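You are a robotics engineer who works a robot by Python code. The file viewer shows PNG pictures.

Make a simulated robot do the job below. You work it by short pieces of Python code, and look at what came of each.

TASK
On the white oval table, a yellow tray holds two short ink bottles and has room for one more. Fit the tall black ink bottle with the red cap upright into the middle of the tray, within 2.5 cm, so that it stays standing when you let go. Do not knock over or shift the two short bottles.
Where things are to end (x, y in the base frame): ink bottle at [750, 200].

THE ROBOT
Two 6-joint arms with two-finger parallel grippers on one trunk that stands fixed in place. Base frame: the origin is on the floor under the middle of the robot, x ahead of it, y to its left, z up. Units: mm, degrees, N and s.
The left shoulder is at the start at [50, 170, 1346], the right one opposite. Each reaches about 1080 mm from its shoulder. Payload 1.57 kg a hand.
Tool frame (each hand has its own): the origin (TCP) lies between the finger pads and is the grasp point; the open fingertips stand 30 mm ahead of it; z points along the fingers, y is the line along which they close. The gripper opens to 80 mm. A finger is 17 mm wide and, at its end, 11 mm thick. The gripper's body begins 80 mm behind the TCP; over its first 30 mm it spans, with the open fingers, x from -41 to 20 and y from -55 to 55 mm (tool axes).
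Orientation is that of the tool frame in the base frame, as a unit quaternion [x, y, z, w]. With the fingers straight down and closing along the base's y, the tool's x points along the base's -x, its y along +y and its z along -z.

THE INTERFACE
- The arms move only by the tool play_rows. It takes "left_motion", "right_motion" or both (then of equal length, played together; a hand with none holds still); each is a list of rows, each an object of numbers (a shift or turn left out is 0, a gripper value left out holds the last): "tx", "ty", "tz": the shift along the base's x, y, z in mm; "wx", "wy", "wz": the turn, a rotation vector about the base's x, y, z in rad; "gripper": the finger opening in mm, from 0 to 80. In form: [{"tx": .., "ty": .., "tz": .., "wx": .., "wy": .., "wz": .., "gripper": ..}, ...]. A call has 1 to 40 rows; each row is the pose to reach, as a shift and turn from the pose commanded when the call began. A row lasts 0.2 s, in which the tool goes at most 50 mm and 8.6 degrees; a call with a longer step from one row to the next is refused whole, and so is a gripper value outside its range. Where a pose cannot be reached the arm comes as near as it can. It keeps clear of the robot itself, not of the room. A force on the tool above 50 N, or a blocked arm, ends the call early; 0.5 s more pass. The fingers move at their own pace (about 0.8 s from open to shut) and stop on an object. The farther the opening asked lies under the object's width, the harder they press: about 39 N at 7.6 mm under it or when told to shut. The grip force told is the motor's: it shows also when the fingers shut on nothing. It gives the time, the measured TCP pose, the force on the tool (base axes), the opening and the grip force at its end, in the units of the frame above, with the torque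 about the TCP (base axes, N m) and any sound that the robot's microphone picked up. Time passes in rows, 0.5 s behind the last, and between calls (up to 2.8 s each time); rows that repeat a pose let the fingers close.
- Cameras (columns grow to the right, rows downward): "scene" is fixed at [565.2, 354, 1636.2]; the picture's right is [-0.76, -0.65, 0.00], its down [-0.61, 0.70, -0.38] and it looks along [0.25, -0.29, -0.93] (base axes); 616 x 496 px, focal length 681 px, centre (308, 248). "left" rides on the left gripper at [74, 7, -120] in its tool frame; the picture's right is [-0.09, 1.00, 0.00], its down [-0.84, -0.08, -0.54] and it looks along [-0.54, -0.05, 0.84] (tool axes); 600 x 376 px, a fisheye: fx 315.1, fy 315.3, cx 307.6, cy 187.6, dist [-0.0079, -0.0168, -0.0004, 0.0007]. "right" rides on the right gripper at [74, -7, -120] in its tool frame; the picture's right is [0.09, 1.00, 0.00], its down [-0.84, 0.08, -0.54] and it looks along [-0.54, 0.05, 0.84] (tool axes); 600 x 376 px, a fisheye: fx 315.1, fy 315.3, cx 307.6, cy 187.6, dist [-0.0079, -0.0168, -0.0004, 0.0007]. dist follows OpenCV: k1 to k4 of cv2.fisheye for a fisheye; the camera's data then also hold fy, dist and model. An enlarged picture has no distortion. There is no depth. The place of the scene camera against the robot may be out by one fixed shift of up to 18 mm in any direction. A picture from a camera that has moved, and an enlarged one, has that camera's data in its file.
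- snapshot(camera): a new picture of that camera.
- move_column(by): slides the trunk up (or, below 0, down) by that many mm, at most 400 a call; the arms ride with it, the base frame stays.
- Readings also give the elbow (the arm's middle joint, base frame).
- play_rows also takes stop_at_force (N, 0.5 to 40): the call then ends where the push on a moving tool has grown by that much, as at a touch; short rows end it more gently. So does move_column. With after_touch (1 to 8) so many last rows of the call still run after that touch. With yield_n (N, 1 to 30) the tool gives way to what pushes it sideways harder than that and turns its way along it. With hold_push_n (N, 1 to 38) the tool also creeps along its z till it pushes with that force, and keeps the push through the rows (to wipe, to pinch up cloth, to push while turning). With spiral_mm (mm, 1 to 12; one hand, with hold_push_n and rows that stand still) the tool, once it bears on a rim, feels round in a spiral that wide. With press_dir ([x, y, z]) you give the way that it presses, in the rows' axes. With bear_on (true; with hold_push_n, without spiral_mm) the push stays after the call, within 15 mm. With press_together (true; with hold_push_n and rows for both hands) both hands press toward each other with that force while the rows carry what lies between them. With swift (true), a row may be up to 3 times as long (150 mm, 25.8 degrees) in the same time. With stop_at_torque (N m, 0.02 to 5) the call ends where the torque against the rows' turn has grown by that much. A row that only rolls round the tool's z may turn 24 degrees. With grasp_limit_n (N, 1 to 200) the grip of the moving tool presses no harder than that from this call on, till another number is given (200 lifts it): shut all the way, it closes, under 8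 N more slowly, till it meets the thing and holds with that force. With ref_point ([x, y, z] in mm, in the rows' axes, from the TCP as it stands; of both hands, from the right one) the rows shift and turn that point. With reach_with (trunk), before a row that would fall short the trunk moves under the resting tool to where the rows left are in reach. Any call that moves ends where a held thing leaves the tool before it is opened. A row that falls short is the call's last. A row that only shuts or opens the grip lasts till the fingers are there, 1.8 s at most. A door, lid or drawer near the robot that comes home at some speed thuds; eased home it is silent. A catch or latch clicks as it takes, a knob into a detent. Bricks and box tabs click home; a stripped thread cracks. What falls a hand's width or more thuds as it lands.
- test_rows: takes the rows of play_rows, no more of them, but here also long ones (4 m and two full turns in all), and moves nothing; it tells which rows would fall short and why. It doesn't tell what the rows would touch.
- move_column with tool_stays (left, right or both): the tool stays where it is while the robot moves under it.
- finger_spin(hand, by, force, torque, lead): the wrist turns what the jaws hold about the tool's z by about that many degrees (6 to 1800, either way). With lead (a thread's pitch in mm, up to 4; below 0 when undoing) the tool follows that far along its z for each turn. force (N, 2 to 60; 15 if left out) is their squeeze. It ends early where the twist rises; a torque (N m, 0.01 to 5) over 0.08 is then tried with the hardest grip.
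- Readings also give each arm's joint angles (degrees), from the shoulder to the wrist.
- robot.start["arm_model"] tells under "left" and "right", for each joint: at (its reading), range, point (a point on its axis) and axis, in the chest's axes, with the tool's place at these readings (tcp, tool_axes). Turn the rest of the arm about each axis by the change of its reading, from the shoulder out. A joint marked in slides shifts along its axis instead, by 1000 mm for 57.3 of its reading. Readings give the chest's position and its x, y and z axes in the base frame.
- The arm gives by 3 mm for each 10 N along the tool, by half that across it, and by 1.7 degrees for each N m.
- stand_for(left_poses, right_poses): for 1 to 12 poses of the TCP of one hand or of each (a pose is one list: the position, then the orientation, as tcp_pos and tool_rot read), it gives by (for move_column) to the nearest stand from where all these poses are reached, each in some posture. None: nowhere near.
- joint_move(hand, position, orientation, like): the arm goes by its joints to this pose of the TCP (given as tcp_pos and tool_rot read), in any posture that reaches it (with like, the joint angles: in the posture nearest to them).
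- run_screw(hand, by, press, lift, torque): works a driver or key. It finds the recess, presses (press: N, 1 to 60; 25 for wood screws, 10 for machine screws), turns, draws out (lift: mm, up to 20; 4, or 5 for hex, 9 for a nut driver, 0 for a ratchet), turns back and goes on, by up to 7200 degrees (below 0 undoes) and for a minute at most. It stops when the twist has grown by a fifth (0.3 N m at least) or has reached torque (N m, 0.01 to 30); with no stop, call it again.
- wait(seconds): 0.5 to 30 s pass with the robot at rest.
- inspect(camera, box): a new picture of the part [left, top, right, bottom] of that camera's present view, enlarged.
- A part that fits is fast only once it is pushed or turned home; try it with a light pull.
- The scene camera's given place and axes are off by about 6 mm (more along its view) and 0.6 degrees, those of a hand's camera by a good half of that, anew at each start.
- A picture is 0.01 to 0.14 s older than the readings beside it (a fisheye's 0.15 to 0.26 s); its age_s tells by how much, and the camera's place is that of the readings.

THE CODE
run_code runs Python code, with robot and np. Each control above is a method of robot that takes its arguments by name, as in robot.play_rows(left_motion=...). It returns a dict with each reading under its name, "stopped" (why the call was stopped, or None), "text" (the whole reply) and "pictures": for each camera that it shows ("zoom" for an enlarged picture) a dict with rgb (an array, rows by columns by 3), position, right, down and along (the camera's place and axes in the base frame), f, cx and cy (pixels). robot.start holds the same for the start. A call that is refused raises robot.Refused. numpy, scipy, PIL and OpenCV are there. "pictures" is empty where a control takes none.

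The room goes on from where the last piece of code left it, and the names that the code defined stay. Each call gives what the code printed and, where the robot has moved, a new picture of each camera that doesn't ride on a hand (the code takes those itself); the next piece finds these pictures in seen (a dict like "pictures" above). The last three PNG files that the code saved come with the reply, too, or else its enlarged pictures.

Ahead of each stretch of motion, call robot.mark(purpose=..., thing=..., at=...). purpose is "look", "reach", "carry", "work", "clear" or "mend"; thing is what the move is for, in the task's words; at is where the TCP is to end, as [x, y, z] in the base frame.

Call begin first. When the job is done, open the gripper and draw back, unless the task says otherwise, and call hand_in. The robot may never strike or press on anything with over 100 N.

Request:
begin()

```text
The code runs in /workdir/runs/start0.
clock: 0.0
left_tcp_pos: [793.8, 170.6, 1123.7]
left_tool_rot: [0.0, 1.0, 0.0, -0.001]
left_wrist_force: [0.1, 0.3, -0.3]
left_ft_torque: [0.01, -0.01, -0.01]
left_gripper_width: 80.1
left_grasp_force: 0.0
left_joint angles: [0.0, 0.0, 8.9, 10.6, 0.0, -90.0, 0.0]
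left_elbow: [692.4, 167.7, 1345.9]
right_tcp_pos: [673.9, -49.7, 1123.5]
right_tool_rot: [0.001, 1.0, -0.001, 0.0]
right_wrist_force: [0.1, -0.1, 0.2]
right_ft_torque: [0.01, -0.01, 0.0]
right_gripper_width: 79.9
right_grasp_force: 0.1
right_joint angles: [-11.0, 0.0, 7.5, 6.0, 0.0, -89.9, 11.0]
right_elbow: [574.9, -66.7, 1344.0]
trunk travel left (down, up): [-851.0, 119.0]
chest position: [1.9, -0.3, 1344.9]
chest axes: [[1.0, 0.0, -0.0016], [0.0, 1.0, -0.0002], [0.0016, 0.0002, 1.0]]
at 0 s; pictures: scene
```

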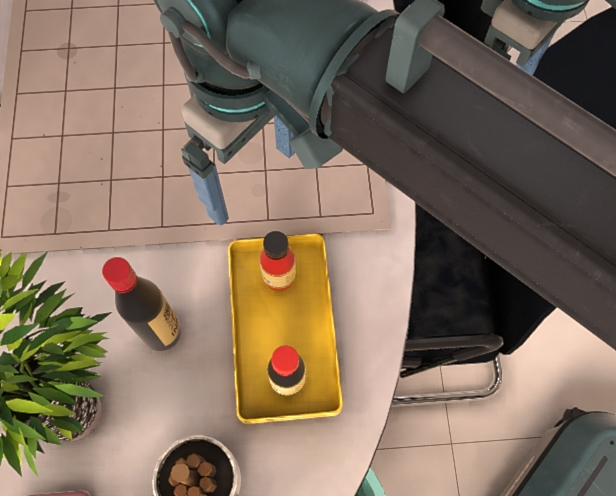

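```python
from PIL import Image
import json
s=robot.start
print({k:v for k,v in s.items() if k not in('pictures','text')})
P={}
for c in ['scene','left','right']:
    r=robot.snapshot(camera=c); p=r['pictures'][c]; P[c]=p
    print(c,{k:v for k,v in p.items() if k!='rgb'})
    Image.fromarray(p['rgb']).resize((p['rgb'].shape[1]*2,p['rgb'].shape[0]*2),Image.LANCZOS).save(f'{c}0.png')
```

```text
{'stopped': None, 'clock': 0.0, 'left_tcp_pos': [793.8, 170.6, 1123.7], 'left_tool_rot': [0.0, 1.0, 0.0, -0.001], 'left_wrist_force': [0.1, 0.3, -0.3], 'left_ft_torque': [0.01, -0.01, -0.01], 'left_gripper_width': 80.1, 'left_grasp_force': 0.0, 'left_joint angles': [0.0, 0.0, 8.9, 10.6, 0.0, -90.0, 0.0], 'left_elbow': [692.4, 167.7, 1345.9], 'right_tcp_pos': [673.9, -49.7, 1123.5], 'right_tool_rot': [0.001, 1.0, -0.001, 0.0], 'right_wrist_force': [0.1, -0.1, 0.2], 'right_ft_torque': [0.01, -0.01, 0.0], 'right_gripper_width': 79.9, 'right_grasp_force': 0.1, 'right_joint angles': [-11.0, 0.0, 7.5, 6.0, 0.0, -89.9, 11.0], 'right_elbow': [574.9, -66.7, 1344.0], 'trunk travel left (down, up)': [-851.0, 119.0], 'chest position': [1.9, -0.3, 1344.9], 'chest axes': [[1.0, 0.0, -0.0016], [0.0, 1.0, -0.0002], [0.0016, 0.0002, 1.0]], 'arm_model': {'left': {'at': [0.0, 0.0, 8.93, 10.65, 0.0, -89.97, 0.0], 'range': [[-107.0, 107.0], [0.0, 0.0], [0.0, 14.0], [0.0, 14.0], [-164.0, 164.0], [-115.0, 115.0], [-172.0, 172.0]], 'point': [[48.0, 169.8, -109.2], [47.8, 169.7, 0.8], [483.7, 169.7, 1.5], [689.6, 169.7, 1.9], [689.6, 169.7, 1.9], [789.6, 169.7, 2.0], [789.7, 169.8, -63.0]], 'axis': [[-0.0016, -0.0002, 1.0], [0.0, 0.0, 0.0], [1.0, 0.0, 0.0016], [1.0, 0.0, 0.0016], [-1.0, 0.0, -0.0016], [0.0, -1.0, -0.0002], [-0.0022, -0.0002, 1.0]], 'slides': [False, False, True, True, False, False, False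], 'tcp': [790.1, 169.8, -218.0], 'tool_axes': [[-1.0, 0.0, -0.0022], [0.0, 1.0, 0.0002], [0.0022, 0.0002, -1.0]]}, 'right': {'at': [-10.99, 0.01, 7.48, 6.0, 0.01, -89.95, 10.98], 'range': [[-107.0, 107.0], [0.0, 0.0], [0.0, 14.0], [0.0, 14.0], [-164.0, 164.0], [-115.0, 115.0], [-172.0, 172.0]], 'point': [[48.0, -170.2, -109.2], [47.8, -170.3, 0.8], [450.8, -92.0, 1.4], [573.2, -68.2, 1.6], [573.2, -68.2, 1.6], [671.4, -49.2, 1.8], [671.6, -49.1, -63.2]], 'axis': [[0.0016, 0.0002, -1.0], [0.0, 0.0, 0.0], [0.9817, 0.1906, 0.0016], [0.9817, 0.1906, 0.0016], [0.9817, 0.1906, 0.0016], [0.1906, -0.9817, -0.0001], [0.0025, 0.0006, -1.0]], 'slides': [False, False, True, True, False, False, False], 'tcp': [671.9, -49.1, -218.2], 'tool_axes': [[-1.0, -0.0002, -0.0025], [-0.0002, 1.0, 0.0006], [0.0025, 0.0006, -1.0]]}}}
scene {'position': array([ 565.2,  354. , 1636.2]), 'right': array([-0.7561, -0.6544,  0.    ]), 'down': array([-0.6055,  0.6996, -0.3794]), 'along': array([ 0.2483, -0.2869, -0.9252]), 'f': 681.4, 'cx': 308.0, 'cy': 248.0, 'age_s': 0.066}
left {'position': array([ 720.3,  176.8, 1245.6]), 'right': array([0.0916, 0.9957, 0.0012]), 'down': array([ 0.837 , -0.0777,  0.5416]), 'along': array([ 0.5395, -0.0486, -0.8406]), 'f': 315.1, 'cx': 307.6, 'cy': 187.6, 'fy': 315.3, 'dist': array([-0.0079, -0.0168, -0.0004,  0.0007]), 'model': 'fisheye', 'age_s': 0.248}
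right {'position': array([ 603. ,  -55.4, 1243.9]), 'right': array([-9.330e-02,  9.956e-01, -6.000e-04]), 'down': array([0.838 , 0.0788, 0.5399]), 'along': array([ 0.5375,  0.0499, -0.8418]), 'f': 315.1, 'cx': 307.6, 'cy': 187.6, 'fy': 315.3, 'dist': array([-0.0079, -0.0168, -0.0004,  0.0007]), 'model': 'fisheye', 'age_s': 0.178}
at 0 s; pictures: scene0.png, left0.png, right0.png
```

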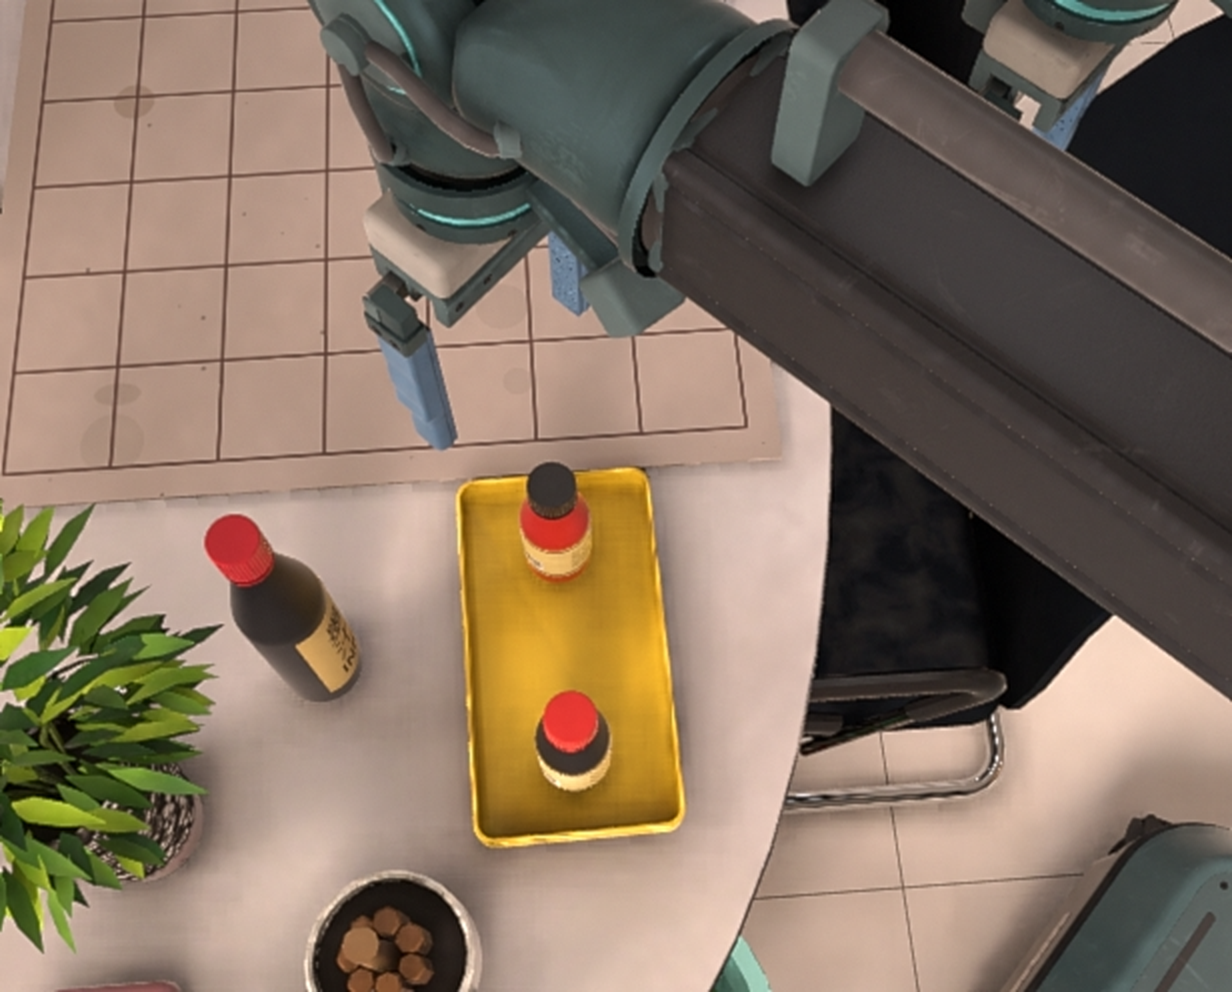

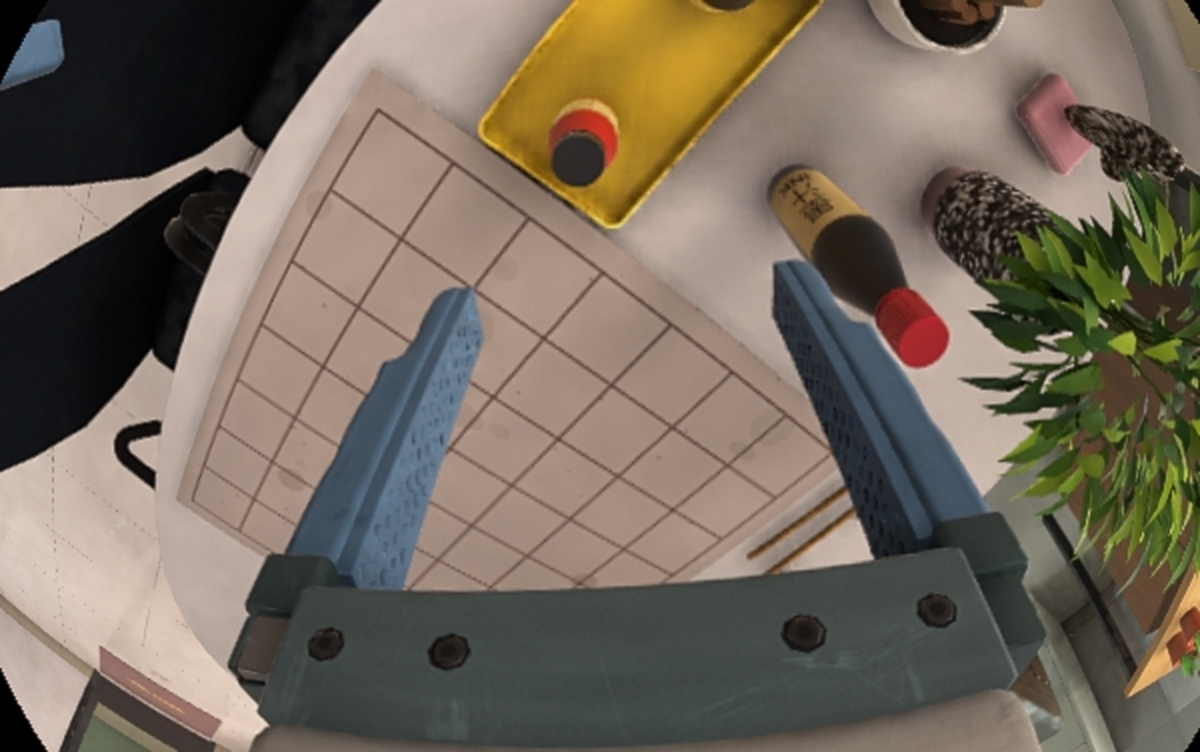

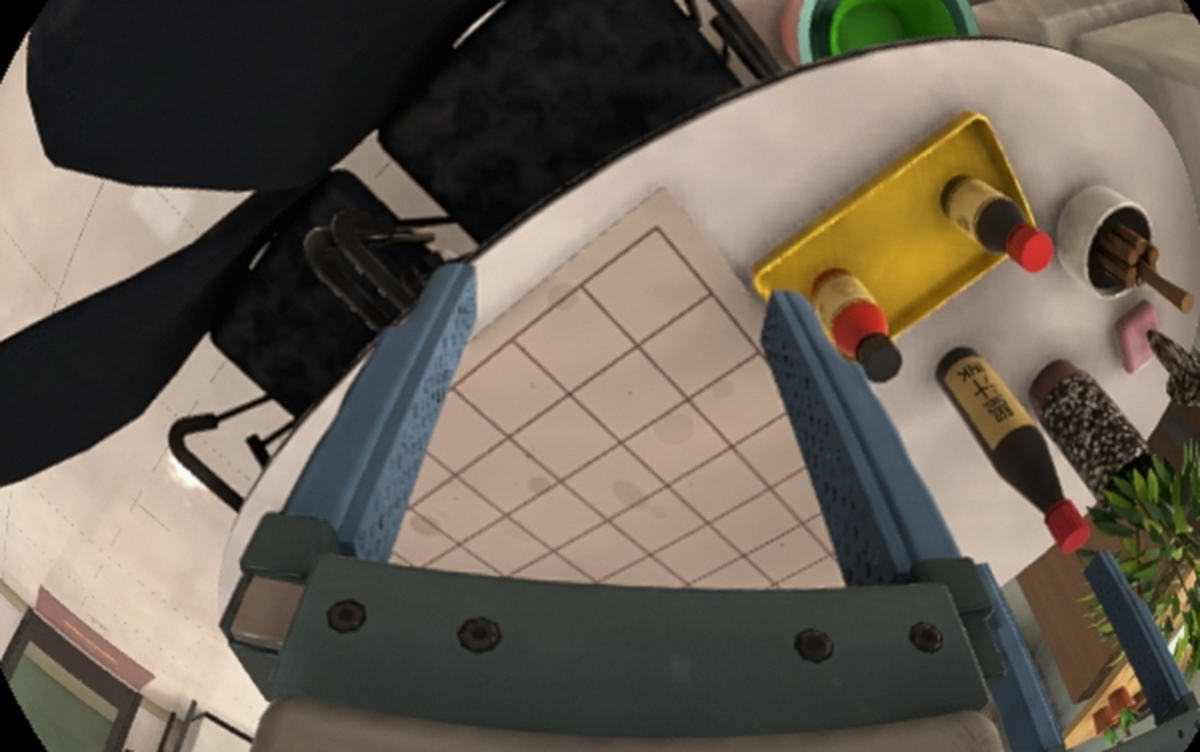

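```python
import cv2
def ray(p,u,v):
    if p.get('model')=='fisheye':
        K=np.array([[p['f'],0,p['cx']],[0,p['fy'],p['cy']],[0,0,1]])
        x,y=cv2.fisheye.undistortPoints(np.array([[[u,v]]],float),K,np.array(p['dist'],float))[0,0]
    else:
        x=(u-p['cx'])/p['f']; y=(v-p['cy'])/p.get('fy',p['f'])
    d=p['along']+x*p['right']+y*p['down']
    return np.array(p['position'],float),d/np.linalg.norm(d)
def proj(p,X):
    d=np.array(X,float)-p['position']; c=np.array([d@p['right'],d@p['down'],d@p['along']])
    if p.get('model')=='fisheye':
        K=np.array([[p['f'],0,p['cx']],[0,p['fy'],p['cy']],[0,0,1]])
        return cv2.fisheye.distortPoints((c[:2]/c[2]).reshape(1,1,2),K,np.array(p['dist'],float))[0,0]
    return np.array([p['cx']+p['f']*c[0]/c[2],p['cy']+p.get('fy',p['f'])*c[1]/c[2]])
def tri(rays):
    A=np.zeros((3,3));b=np.zeros(3)
    for o,d in rays:
        M=np.eye(3)-np.outer(d,d);A+=M;b+=M@o
    X=np.linalg.solve(A,b)
    return X,[round(float(np.linalg.norm(np.cross(X-o,d))),1) for o,d in rays]
def onz(r,z):
    o,d=r; return o+d*(z-o[2])/d[2]
def T(s=None,l=None,r=None):
    R=[ray(P[c],q[0]/2,q[1]/2) for c,q in(('scene',s),('left',l),('right',r)) if q]
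    return tri(R)
print('tall cap',T((233,540),(921,340),(1071,535)))
print('short red',T((551,486),(578,160),(880,361)))
print('short black',T((570,717),None,(1035,252)))
print('tray c1',T((460,484),(613,226)))
print('tray c2',T((645,469),(481,131),(754,274)))
print('tray c3',T((684,827),None,(980,115)))
print('grid corner',T((746,427),(378,110),(657,228)))
print('grid 2',T((641,433),(452,164),(712,294)))
print('grid 3',T((537,439),(528,218)))
Z={}
Z['s']=robot.inspect(camera='scene',box=[80,235,220,365])['pictures']['zoom']
Z['l']=robot.inspect(camera='left',box=[365,65,505,205])['pictures']['zoom']
Z['r']=robot.inspect(camera='right',box=[445,155,575,295])['pictures']['zoom']
for k,p in Z.items():
    print(k,p['rgb'].shape,{a:b for a,b in p.items() if a!='rgb'}); Image.fromarray(p['rgb']).save(f'z{k}.png')
```

```text
tall cap (array([ 862.44364227,  302.55018321, 1007.86203805]), [2.8, 5.7, 3.5])
short red (array([798.3192141 , 146.63076809, 894.85513151]), [2.4, 3.0, 1.0])
short black (array([696.40691435, 241.00816817, 899.6850703 ]), [0.1, 0.1])
tray c1 (array([865.09321232, 162.29293807, 825.99650692]), [0.9, 0.9])
tray c2 (array([788.84903672,  70.3626738 , 795.67392409]), [4.4, 4.9, 3.4])
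tray c3 (array([619.69258607, 230.79821501, 798.3030223 ]), [2.2, 2.2])
grid corner (array([762.41295443,  -8.72311109, 778.7236759 ]), [2.0, 2.1, 0.7])
grid 2 (array([814.30518598,  43.01851247, 780.34408521]), [2.1, 2.8, 1.2])
grid 3 (array([858.7184315 ,  99.33159604, 802.7343386 ]), [2.5, 2.5])
s (496, 616, 3) {'position': array([ 565.2,  354. , 1636.2]), 'right': array([-0.7561, -0.6544,  0.    ]), 'down': array([-0.6055,  0.6996, -0.3794]), 'along': array([ 0.2483, -0.2869, -0.9252]), 'f': 2599.7, 'cx': 910.8, 'cy': 49.6, 'age_s': 0.066}
l (600, 600, 3) {'position': array([ 720.3,  176.8, 1245.6]), 'right': array([0.0916, 0.9957, 0.0012]), 'down': array([ 0.837 , -0.0777,  0.5416]), 'along': array([ 0.5395, -0.0486, -0.8406]), 'f': 1002.9, 'cx': -185.2, 'cy': 511.1, 'age_s': 0.248}
r (600, 600, 3) {'position': array([ 603. ,  -55.4, 1243.9]), 'right': array([-9.330e-02,  9.956e-01, -6.000e-04]), 'down': array([0.838 , 0.0788, 0.5399]), 'along': array([ 0.5375,  0.0499, -0.8418]), 'f': 767.4, 'cx': -360.2, 'cy': 162.0, 'age_s': 0.178}
at 0 s; pictures: zs.png, zl.png, zr.png
```

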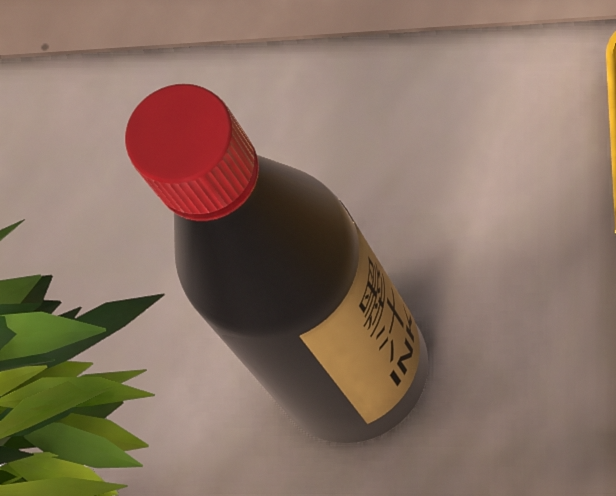

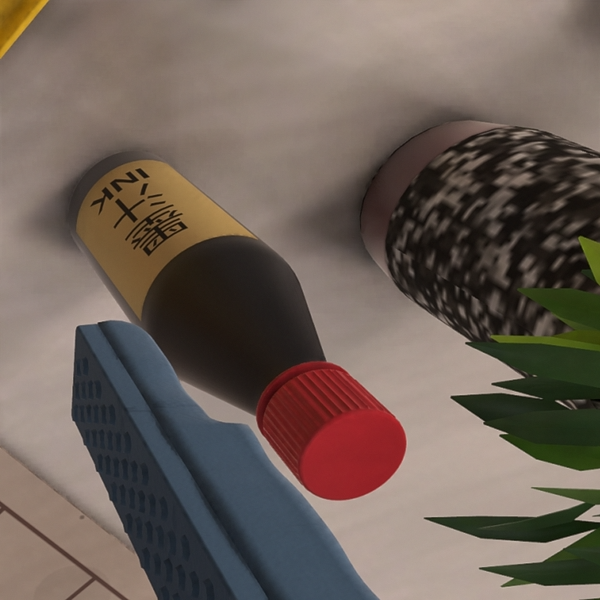

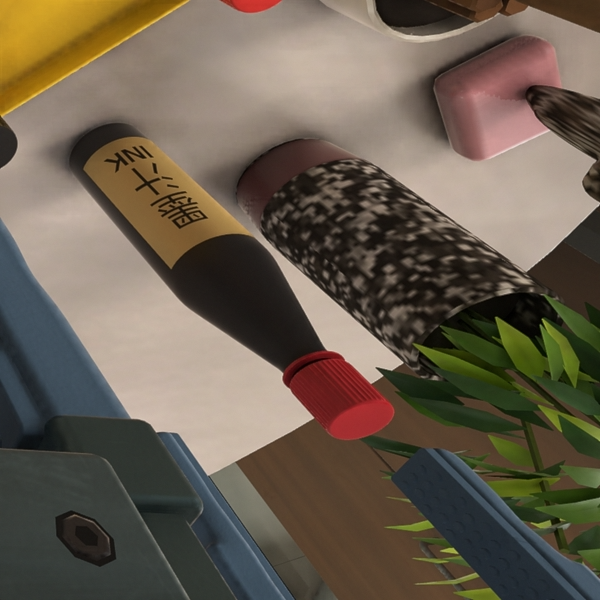

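```python
print('cap',tri([ray(Z['s'],178,132),ray(Z['l'],353,454),ray(Z['r'],361,419)]))
print('cap lr',tri([ray(Z['l'],353,454),ray(Z['r'],361,419)]))
Z['s2']=robot.inspect(camera='scene',box=[170,180,420,430])['pictures']['zoom']
Z['l2']=robot.inspect(camera='left',box=[160,0,420,220])['pictures']['zoom']
Z['r2']=robot.inspect(camera='right',box=[280,40,540,240])['pictures']['zoom']
for k in ['s2','l2','r2']:
    p=Z[k]
    print(k,p['rgb'].shape,{a:b for a,b in p.items() if a in('f','cx','cy')}); Image.fromarray(p['rgb']).resize((p['rgb'].shape[1]*2,p['rgb'].shape[0]*2),Image.LANCZOS).save(f'z{k}.png')
```

```text
cap (array([ 860.85989692,  302.57210387, 1013.26152865]), [2.5, 4.9, 2.9])
cap lr (array([ 870.47590612,  313.84001845, 1002.52255887]), [0.8, 0.8])
s2 (496, 616, 3) {'f': 1351.8, 'cx': 333.8, 'cy': 134.9}
l2 (600, 600, 3) {'f': 584.4, 'cx': 347.1, 'cy': 487.7}
r2 (600, 600, 3) {'f': 529.1, 'cx': 50.2, 'cy': 418.6}
at 0 s; pictures: zs2.png, zl2.png, zr2.png
```

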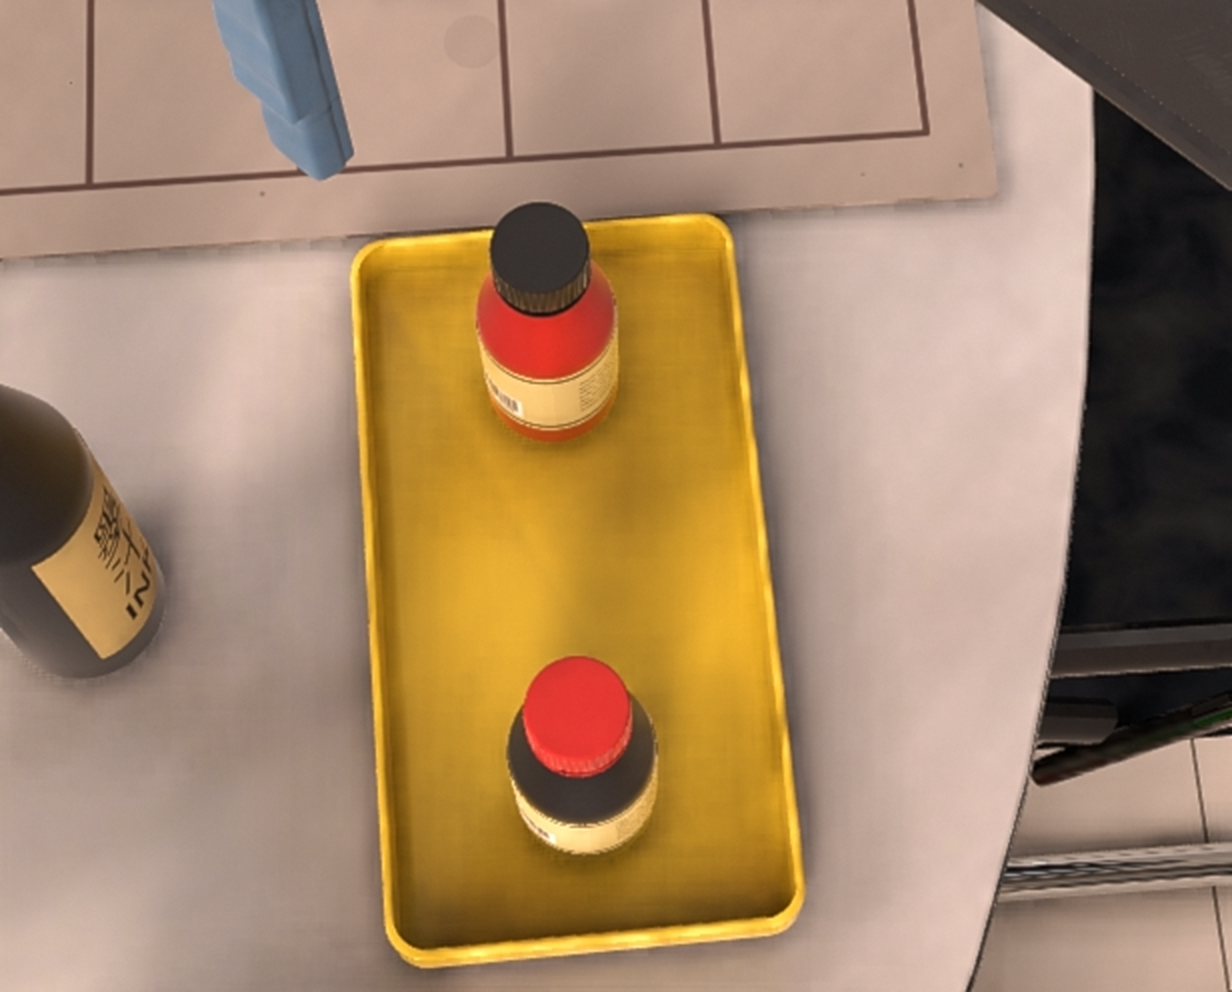

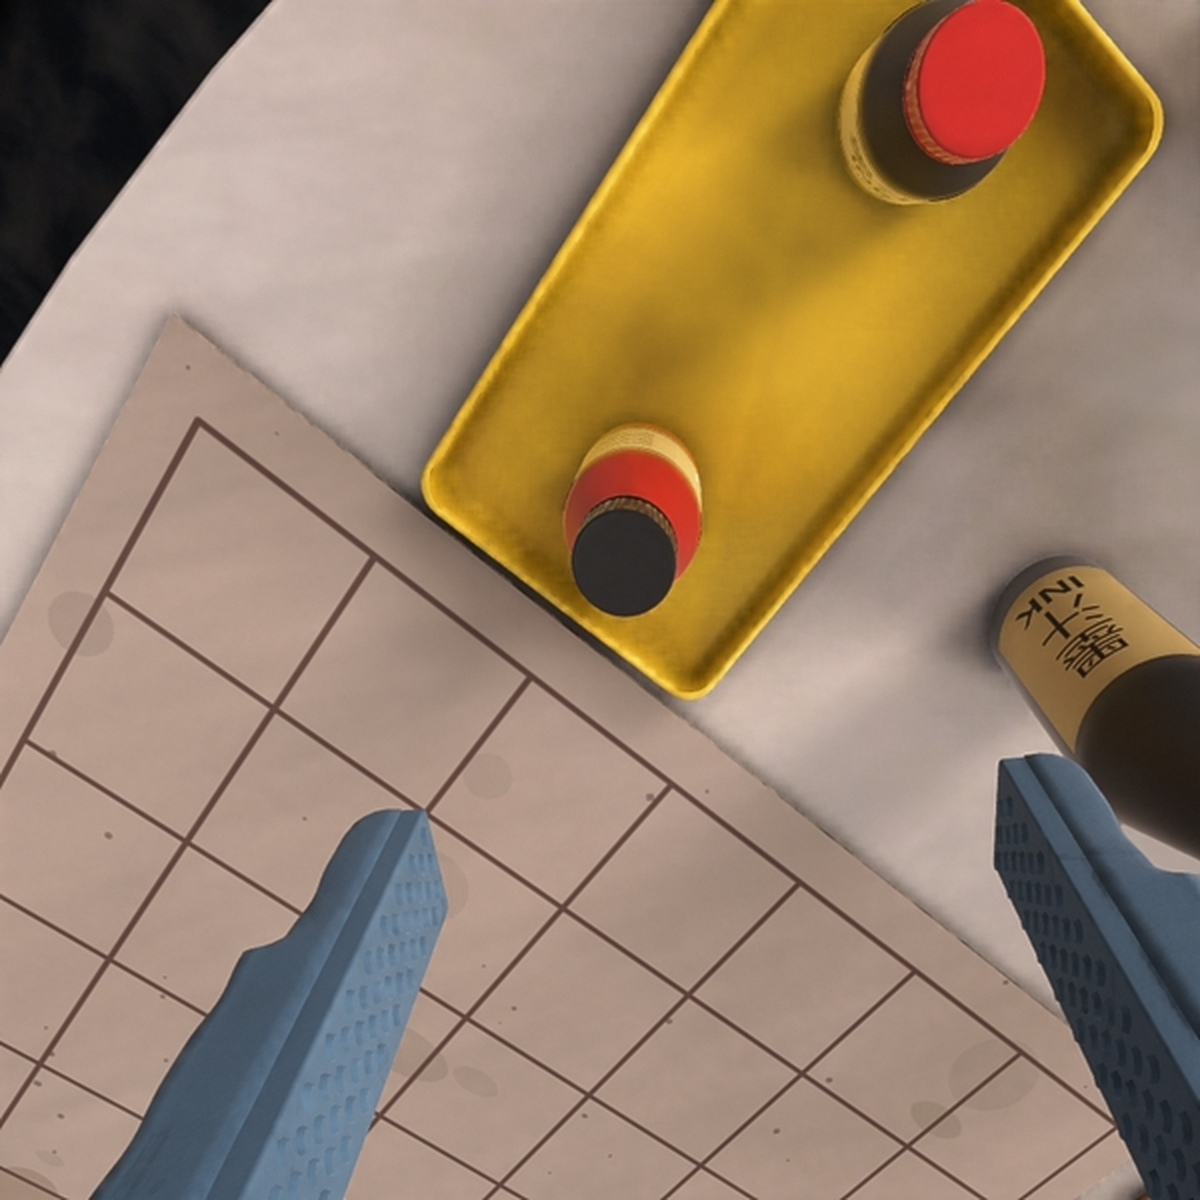

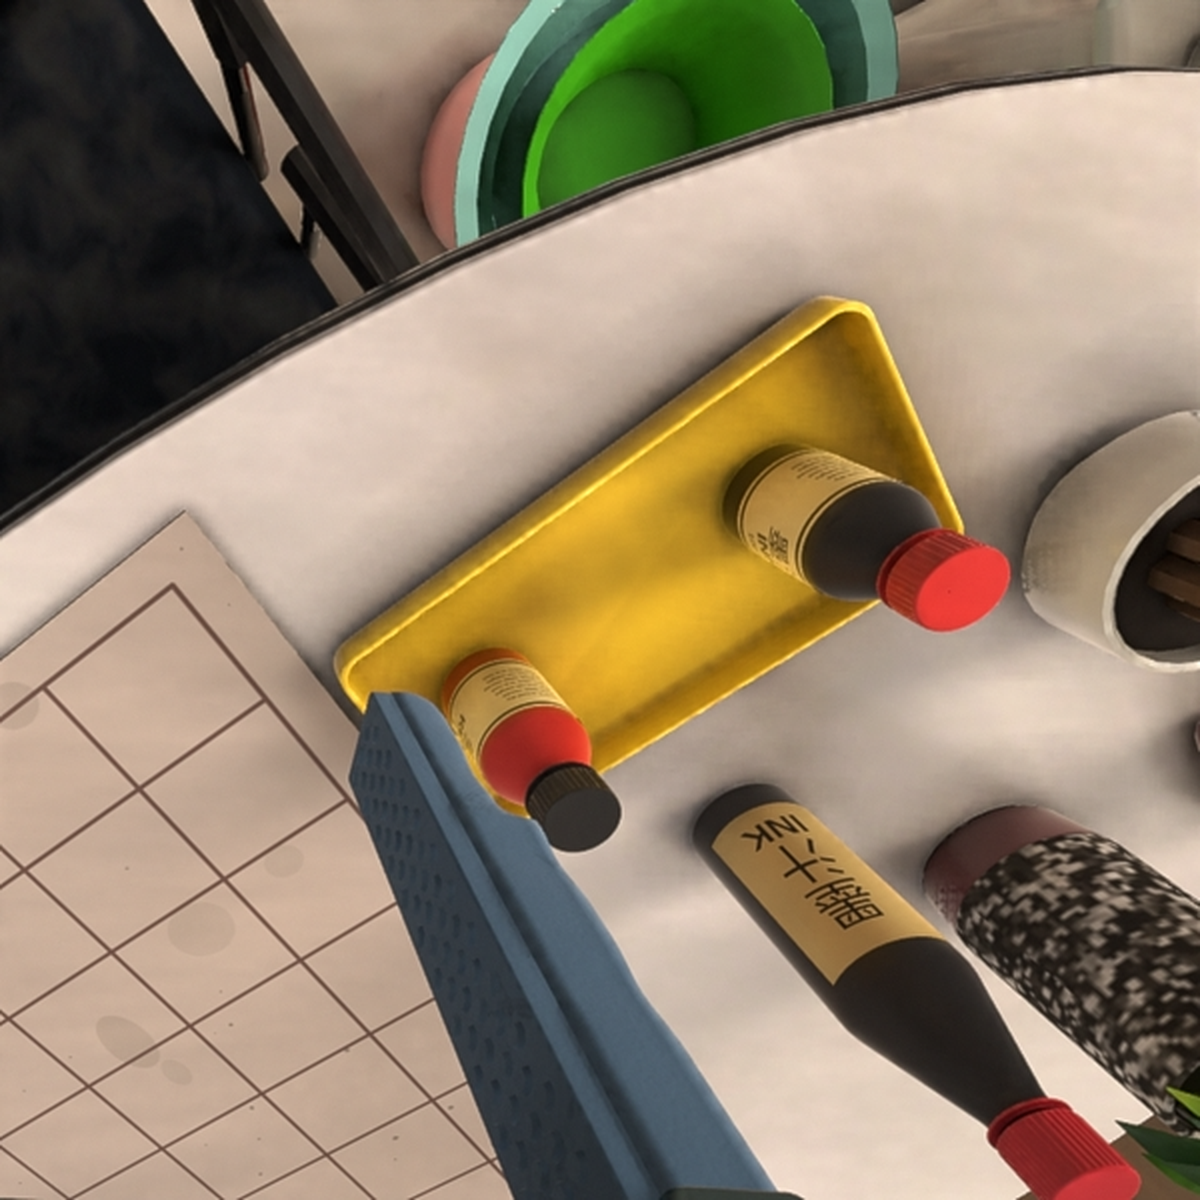

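```python
from scipy.optimize import least_squares
from scipy.spatial.transform import Rotation as Rot
def h(k,u,v): return (k[0],Z[k],u/2,v/2)
def f1(k,u,v): return (k[0],Z[k],u,v)
def g(c,u,v): return (c[0],P[c],u/2,v/2)
obs={
'cap':[f1('s',178,132),f1('l',353,454),f1('r',361,419)],
'sred':[h('s2',539,248),h('l2',624,563),h('r2',580,818)],
'sblk':[h('s2',577,708),h('l2',981,78),h('r2',962,588)],
'g0':[h('s2',926,132),h('l2',198,421),h('r2',173,586)],
'g1':[h('s2',717,144),h('l2',374,558),h('r2',264,700)],
'g2':[h('s2',509,158),h('l2',530,679),h('r2',346,801)],
'g4':[h('s2',90,186),h('l2',798,884)],
'g5':[g('scene',218,459),h('l2',914,971)],
'g6':[g('scene',111,466),h('l2',1020,1053)],
'gd1':[h('s2',961,165),h('l2',188,368),h('r2',182,548)],
'gd2':[h('s2',863,174),h('l2',277,433),h('r2',227,605)],
'gst':[h('s2',469,42),h('l2',488,776),h('r2',283,860)],
}
def BA(obs,verbose=True):
    names=list(obs); cams=['s','l','r']
    X0=np.array([tri([ray(p,u,v) for c,p,u,v in obs[n]])[0] for n in names])
    def adj(p,q):
        M=np.array([p['right'],p['down'],p['along']]).T
        M2=M@Rot.from_rotvec(q[3:]).as_matrix()
        return dict(p,position=p['position']+M@q[:3],right=M2[:,0],down=M2[:,1],along=M2[:,2])
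    def res(x):
        Q=dict(zip(cams,x[:18].reshape(3,6))); zt=x[18]; X=x[19:].reshape(-1,3); r=[]
        for n,Xi in zip(names,X):
            for c,p,u,v in obs[n]:
                o,d=ray(adj(p,Q[c]),u,v); e=(Xi-o)/np.linalg.norm(Xi-o)
                r+=list((e-d)/0.001)
            if n[0]=='g': r.append((Xi[2]-zt)/0.5)
        r+=list(Q['s'][:3]/10)+list(Q['s'][3:]/np.radians(.45))
        for c in 'lr': r+=list(Q[c][:3]/2.5)+list(Q[c][3:]/np.radians(.25))
        return np.array(r)
    sol=least_squares(res,np.r_[np.zeros(18),780,X0.ravel()],x_scale='jac')
    cov=np.linalg.inv(sol.jac.T@sol.jac); sd=np.sqrt(np.diag(cov))
    Q=dict(zip(cams,sol.x[:18].reshape(3,6)))
    if verbose:
        print('cost',sol.cost,'zt',sol.x[18],sd[18])
        for c in cams: print(c,Q[c][:3].round(1),np.degrees(Q[c][3:]).round(2))
        for n,Xi,s_ in zip(names,sol.x[19:].reshape(-1,3),sd[19:].reshape(-1,3)): print(n,Xi.round(1),s_.round(1))
    return Q,dict(zip(names,sol.x[19:].reshape(-1,3))),sol.x[18],adj
Q,X,zt,adj=BA(obs)
# overlay bottle model
def overlay(p,c,prof,name,scale=2):
    im=cv2.resize(p['rgb'],None,fx=scale,fy=scale,interpolation=cv2.INTER_CUBIC).copy()
    for z,r in prof:
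        pts=np.array([proj(p,[c[0]+r*np.cos(a),c[1]+r*np.sin(a),z]) for a in np.linspace(0,2*np.pi,60)])*scale
        cv2.polylines(im,[pts.round().astype(np.int32)],True,(0,255,255),1)
    Image.fromarray(im).save(name)
c=X['cap']
prof=[(c[2],15),(c[2]-27,15),(c[2]-95,27),(zt,27)]
for k in 'slr': overlay(adj(Z[k],Q[k]),c,prof,f'o{k}.png')
```

```text
cost 5.9641400078449935 zt 783.0528065236198 6.693949038524564
s [-3.4  1.1 -5.4] [ 0.06 -0.04 -0.07]
l [-1.1 -1.2  2.2] [ 0.13 -0.03 -0.02]
r [ 0.8  1.1 -1.9] [-0.2   0.09  0.05]
cap [ 862.6  304.8 1013.2] [3.3 3.5 3.9]
sred [798.6 148.8 901.8] [2.7 2.2 4.9]
sblk [697.8 244.8 903.1] [2.1 2.9 4.9]
g0 [762.9  -6.3 783.2] [2.6 2.4 6.7]
g1 [815.2  44.9 783.1] [3.  2.3 6.7]
g2 [867.   96.4 783.1] [3.6 2.3 6.7]
g4 [970.1 199.5 783. ] [4.8 2.9 6.7]
g5 [1021.4  251.2  783.1] [5.5 3.4 6.7]
g6 [1073.6  303.1  783.1] [6.2 4.  6.7]
gd1 [745.7  -4.5 783.1] [2.5 2.4 6.7]
gd2 [769.5  20.1 782.9] [2.7 2.3 6.7]
gst [906.8  71.6 782.9] [4.  2.3 6.7]
at 0 s; pictures: os.png, ol.png, or.png
```

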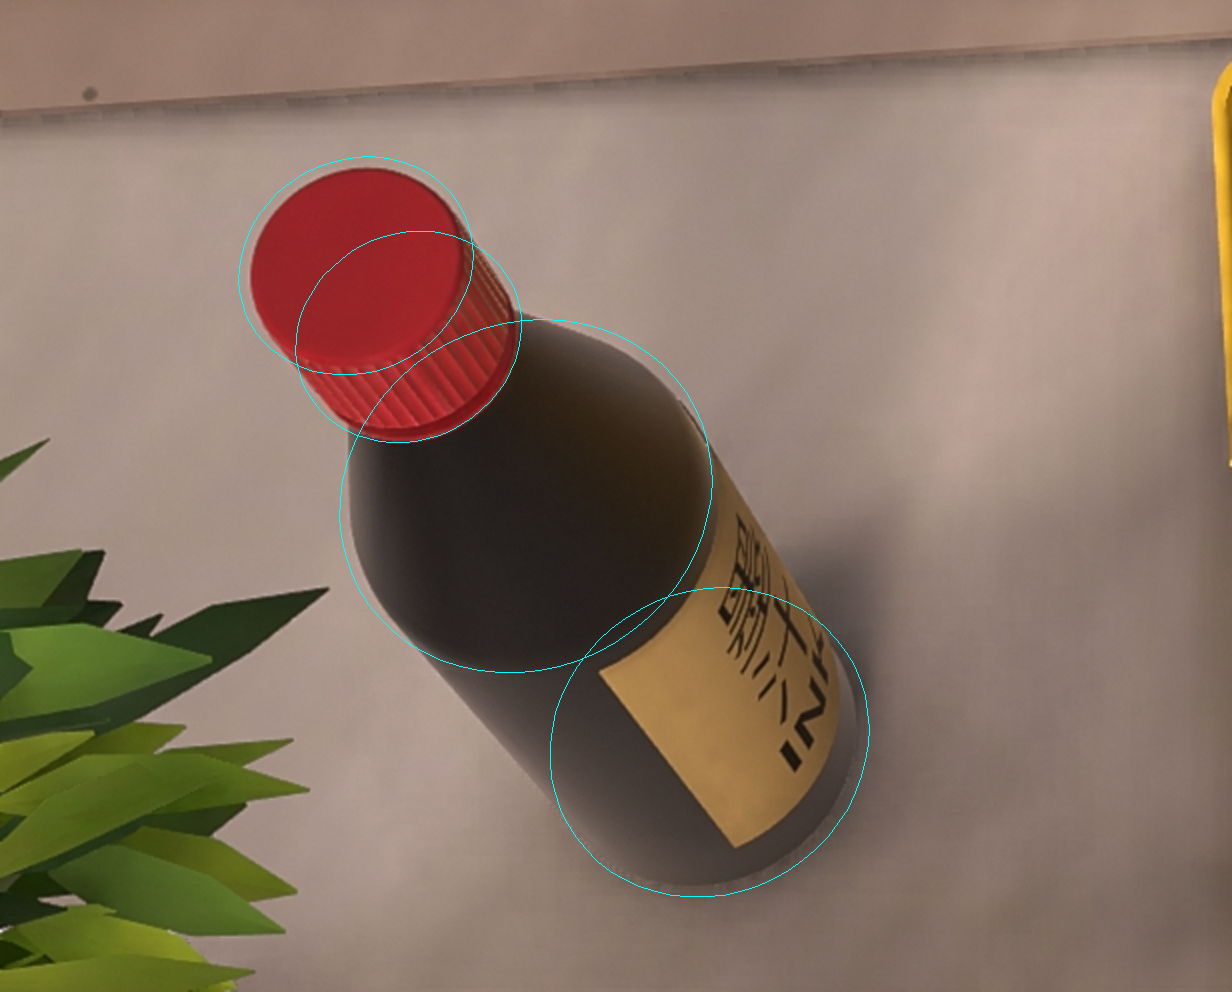

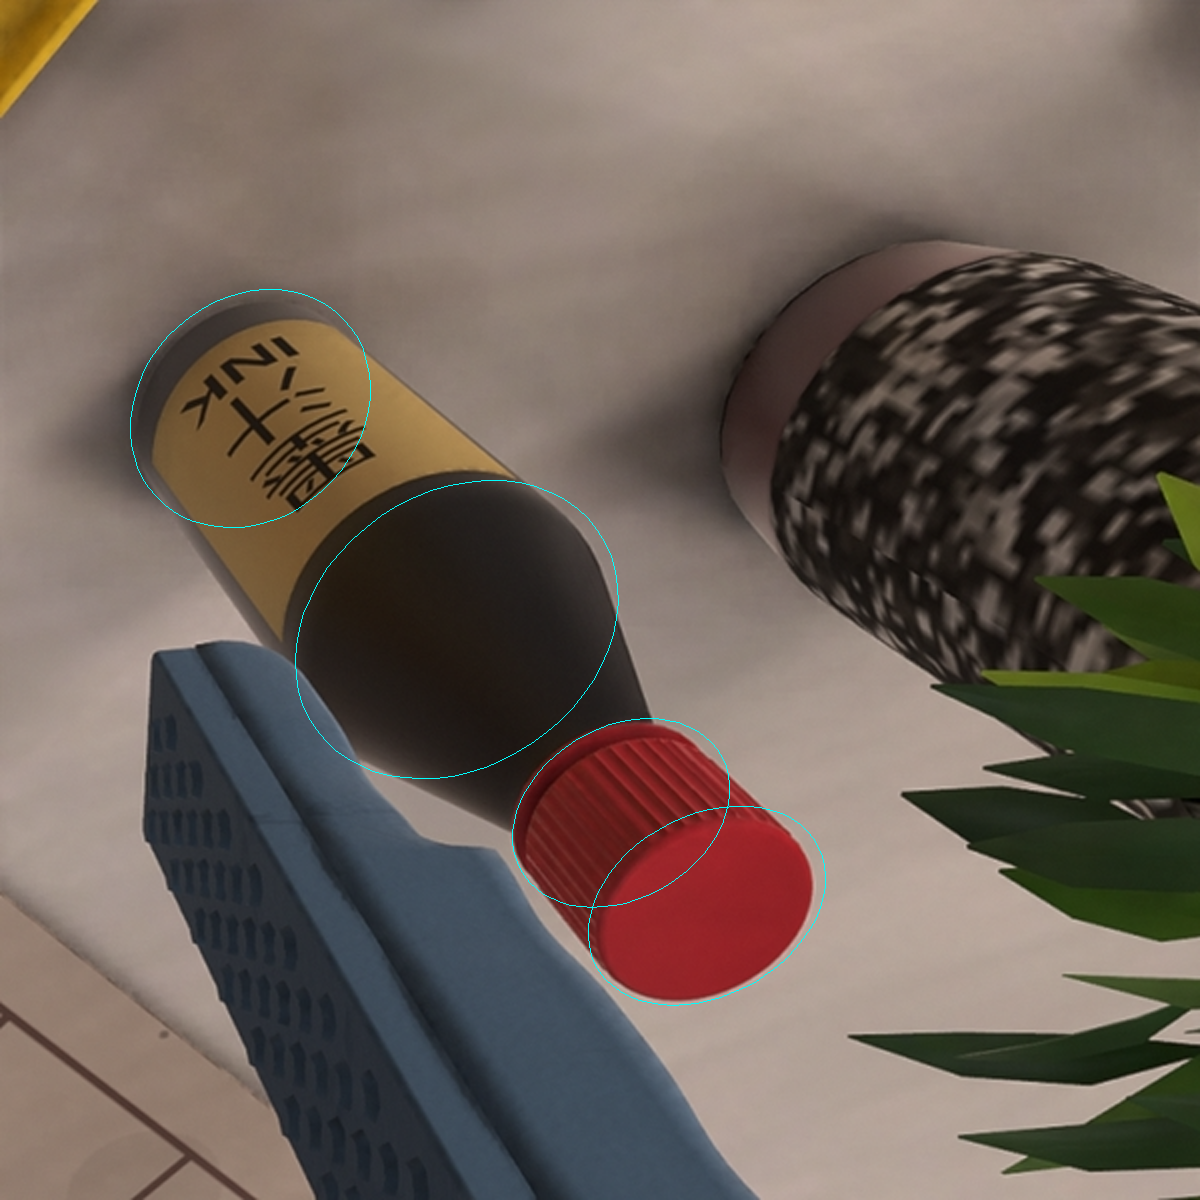

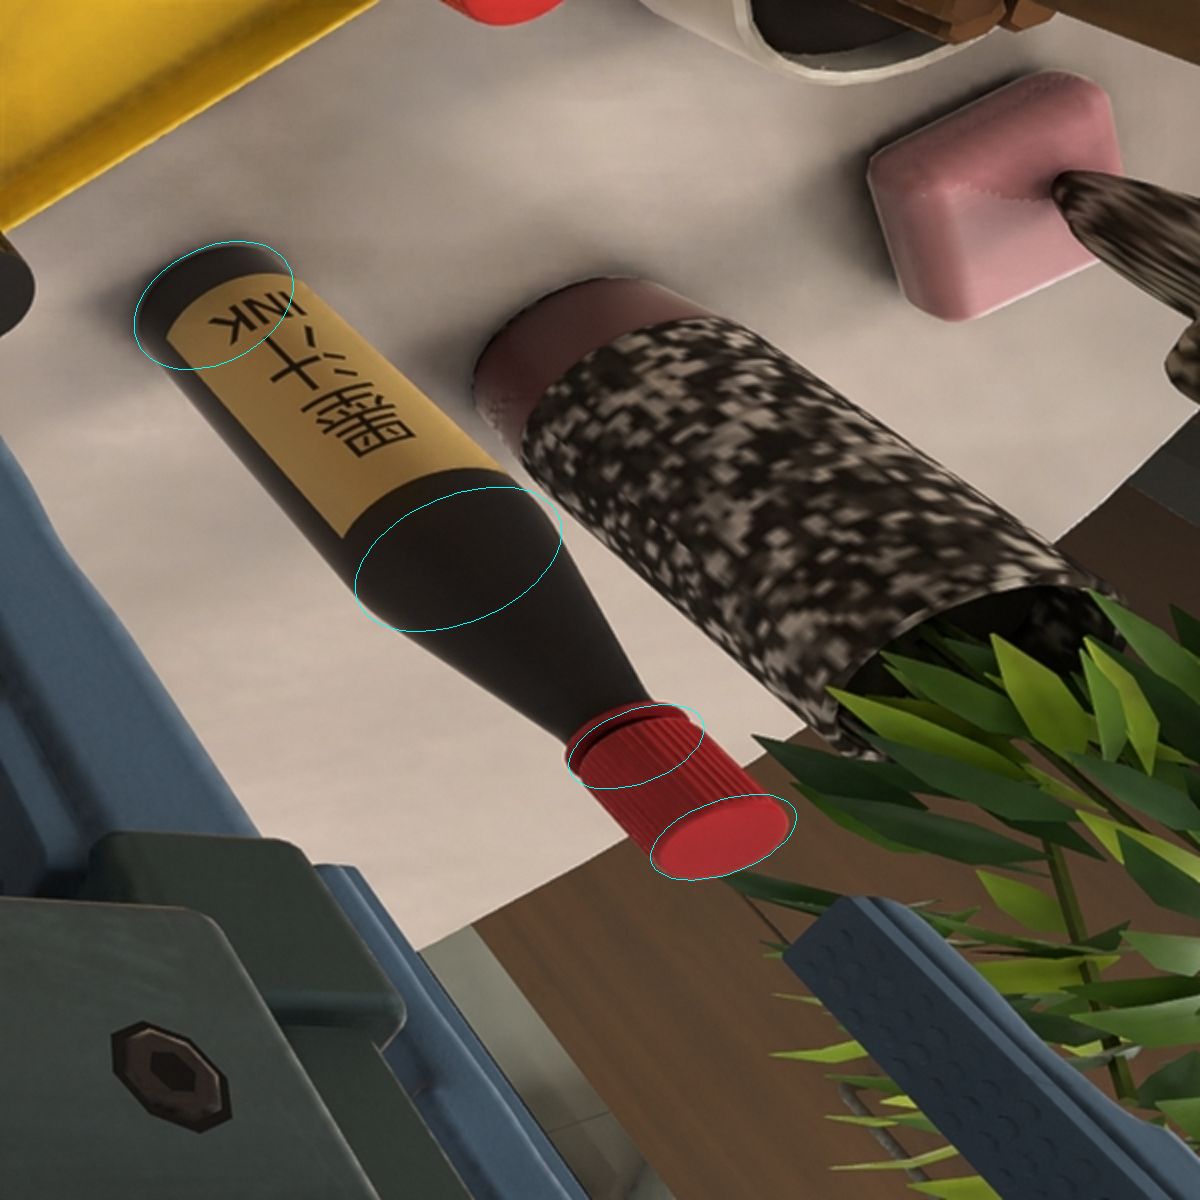

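```python
Z['s3']=robot.inspect(camera='scene',box=[0,235,200,496])['pictures']['zoom']
Z['l3']=robot.inspect(camera='left',box=[440,60,600,310])['pictures']['zoom']
Z['r3']=robot.inspect(camera='right',box=[500,190,600,376])['pictures']['zoom']
for k in ['s3','l3','r3']:
    p=Z[k]
    print(k,p['rgb'].shape,{a:b for a,b in p.items() if a in('f','cx','cy')}); Image.fromarray(p['rgb']).resize((p['rgb'].shape[1]*2,p['rgb'].shape[0]*2),Image.LANCZOS).save(f'z{k}.png')
```

```text
s3 (496, 616, 3) {'f': 1294.9, 'cx': 585.3, 'cy': 24.7}
l3 (600, 600, 3) {'f': 450.5, 'cx': -153.9, 'cy': 307.6}
r3 (600, 600, 3) {'f': 280.9, 'cx': -2.7, 'cy': -2.7}
at 0 s; pictures: zs3.png, zl3.png, zr3.png
```

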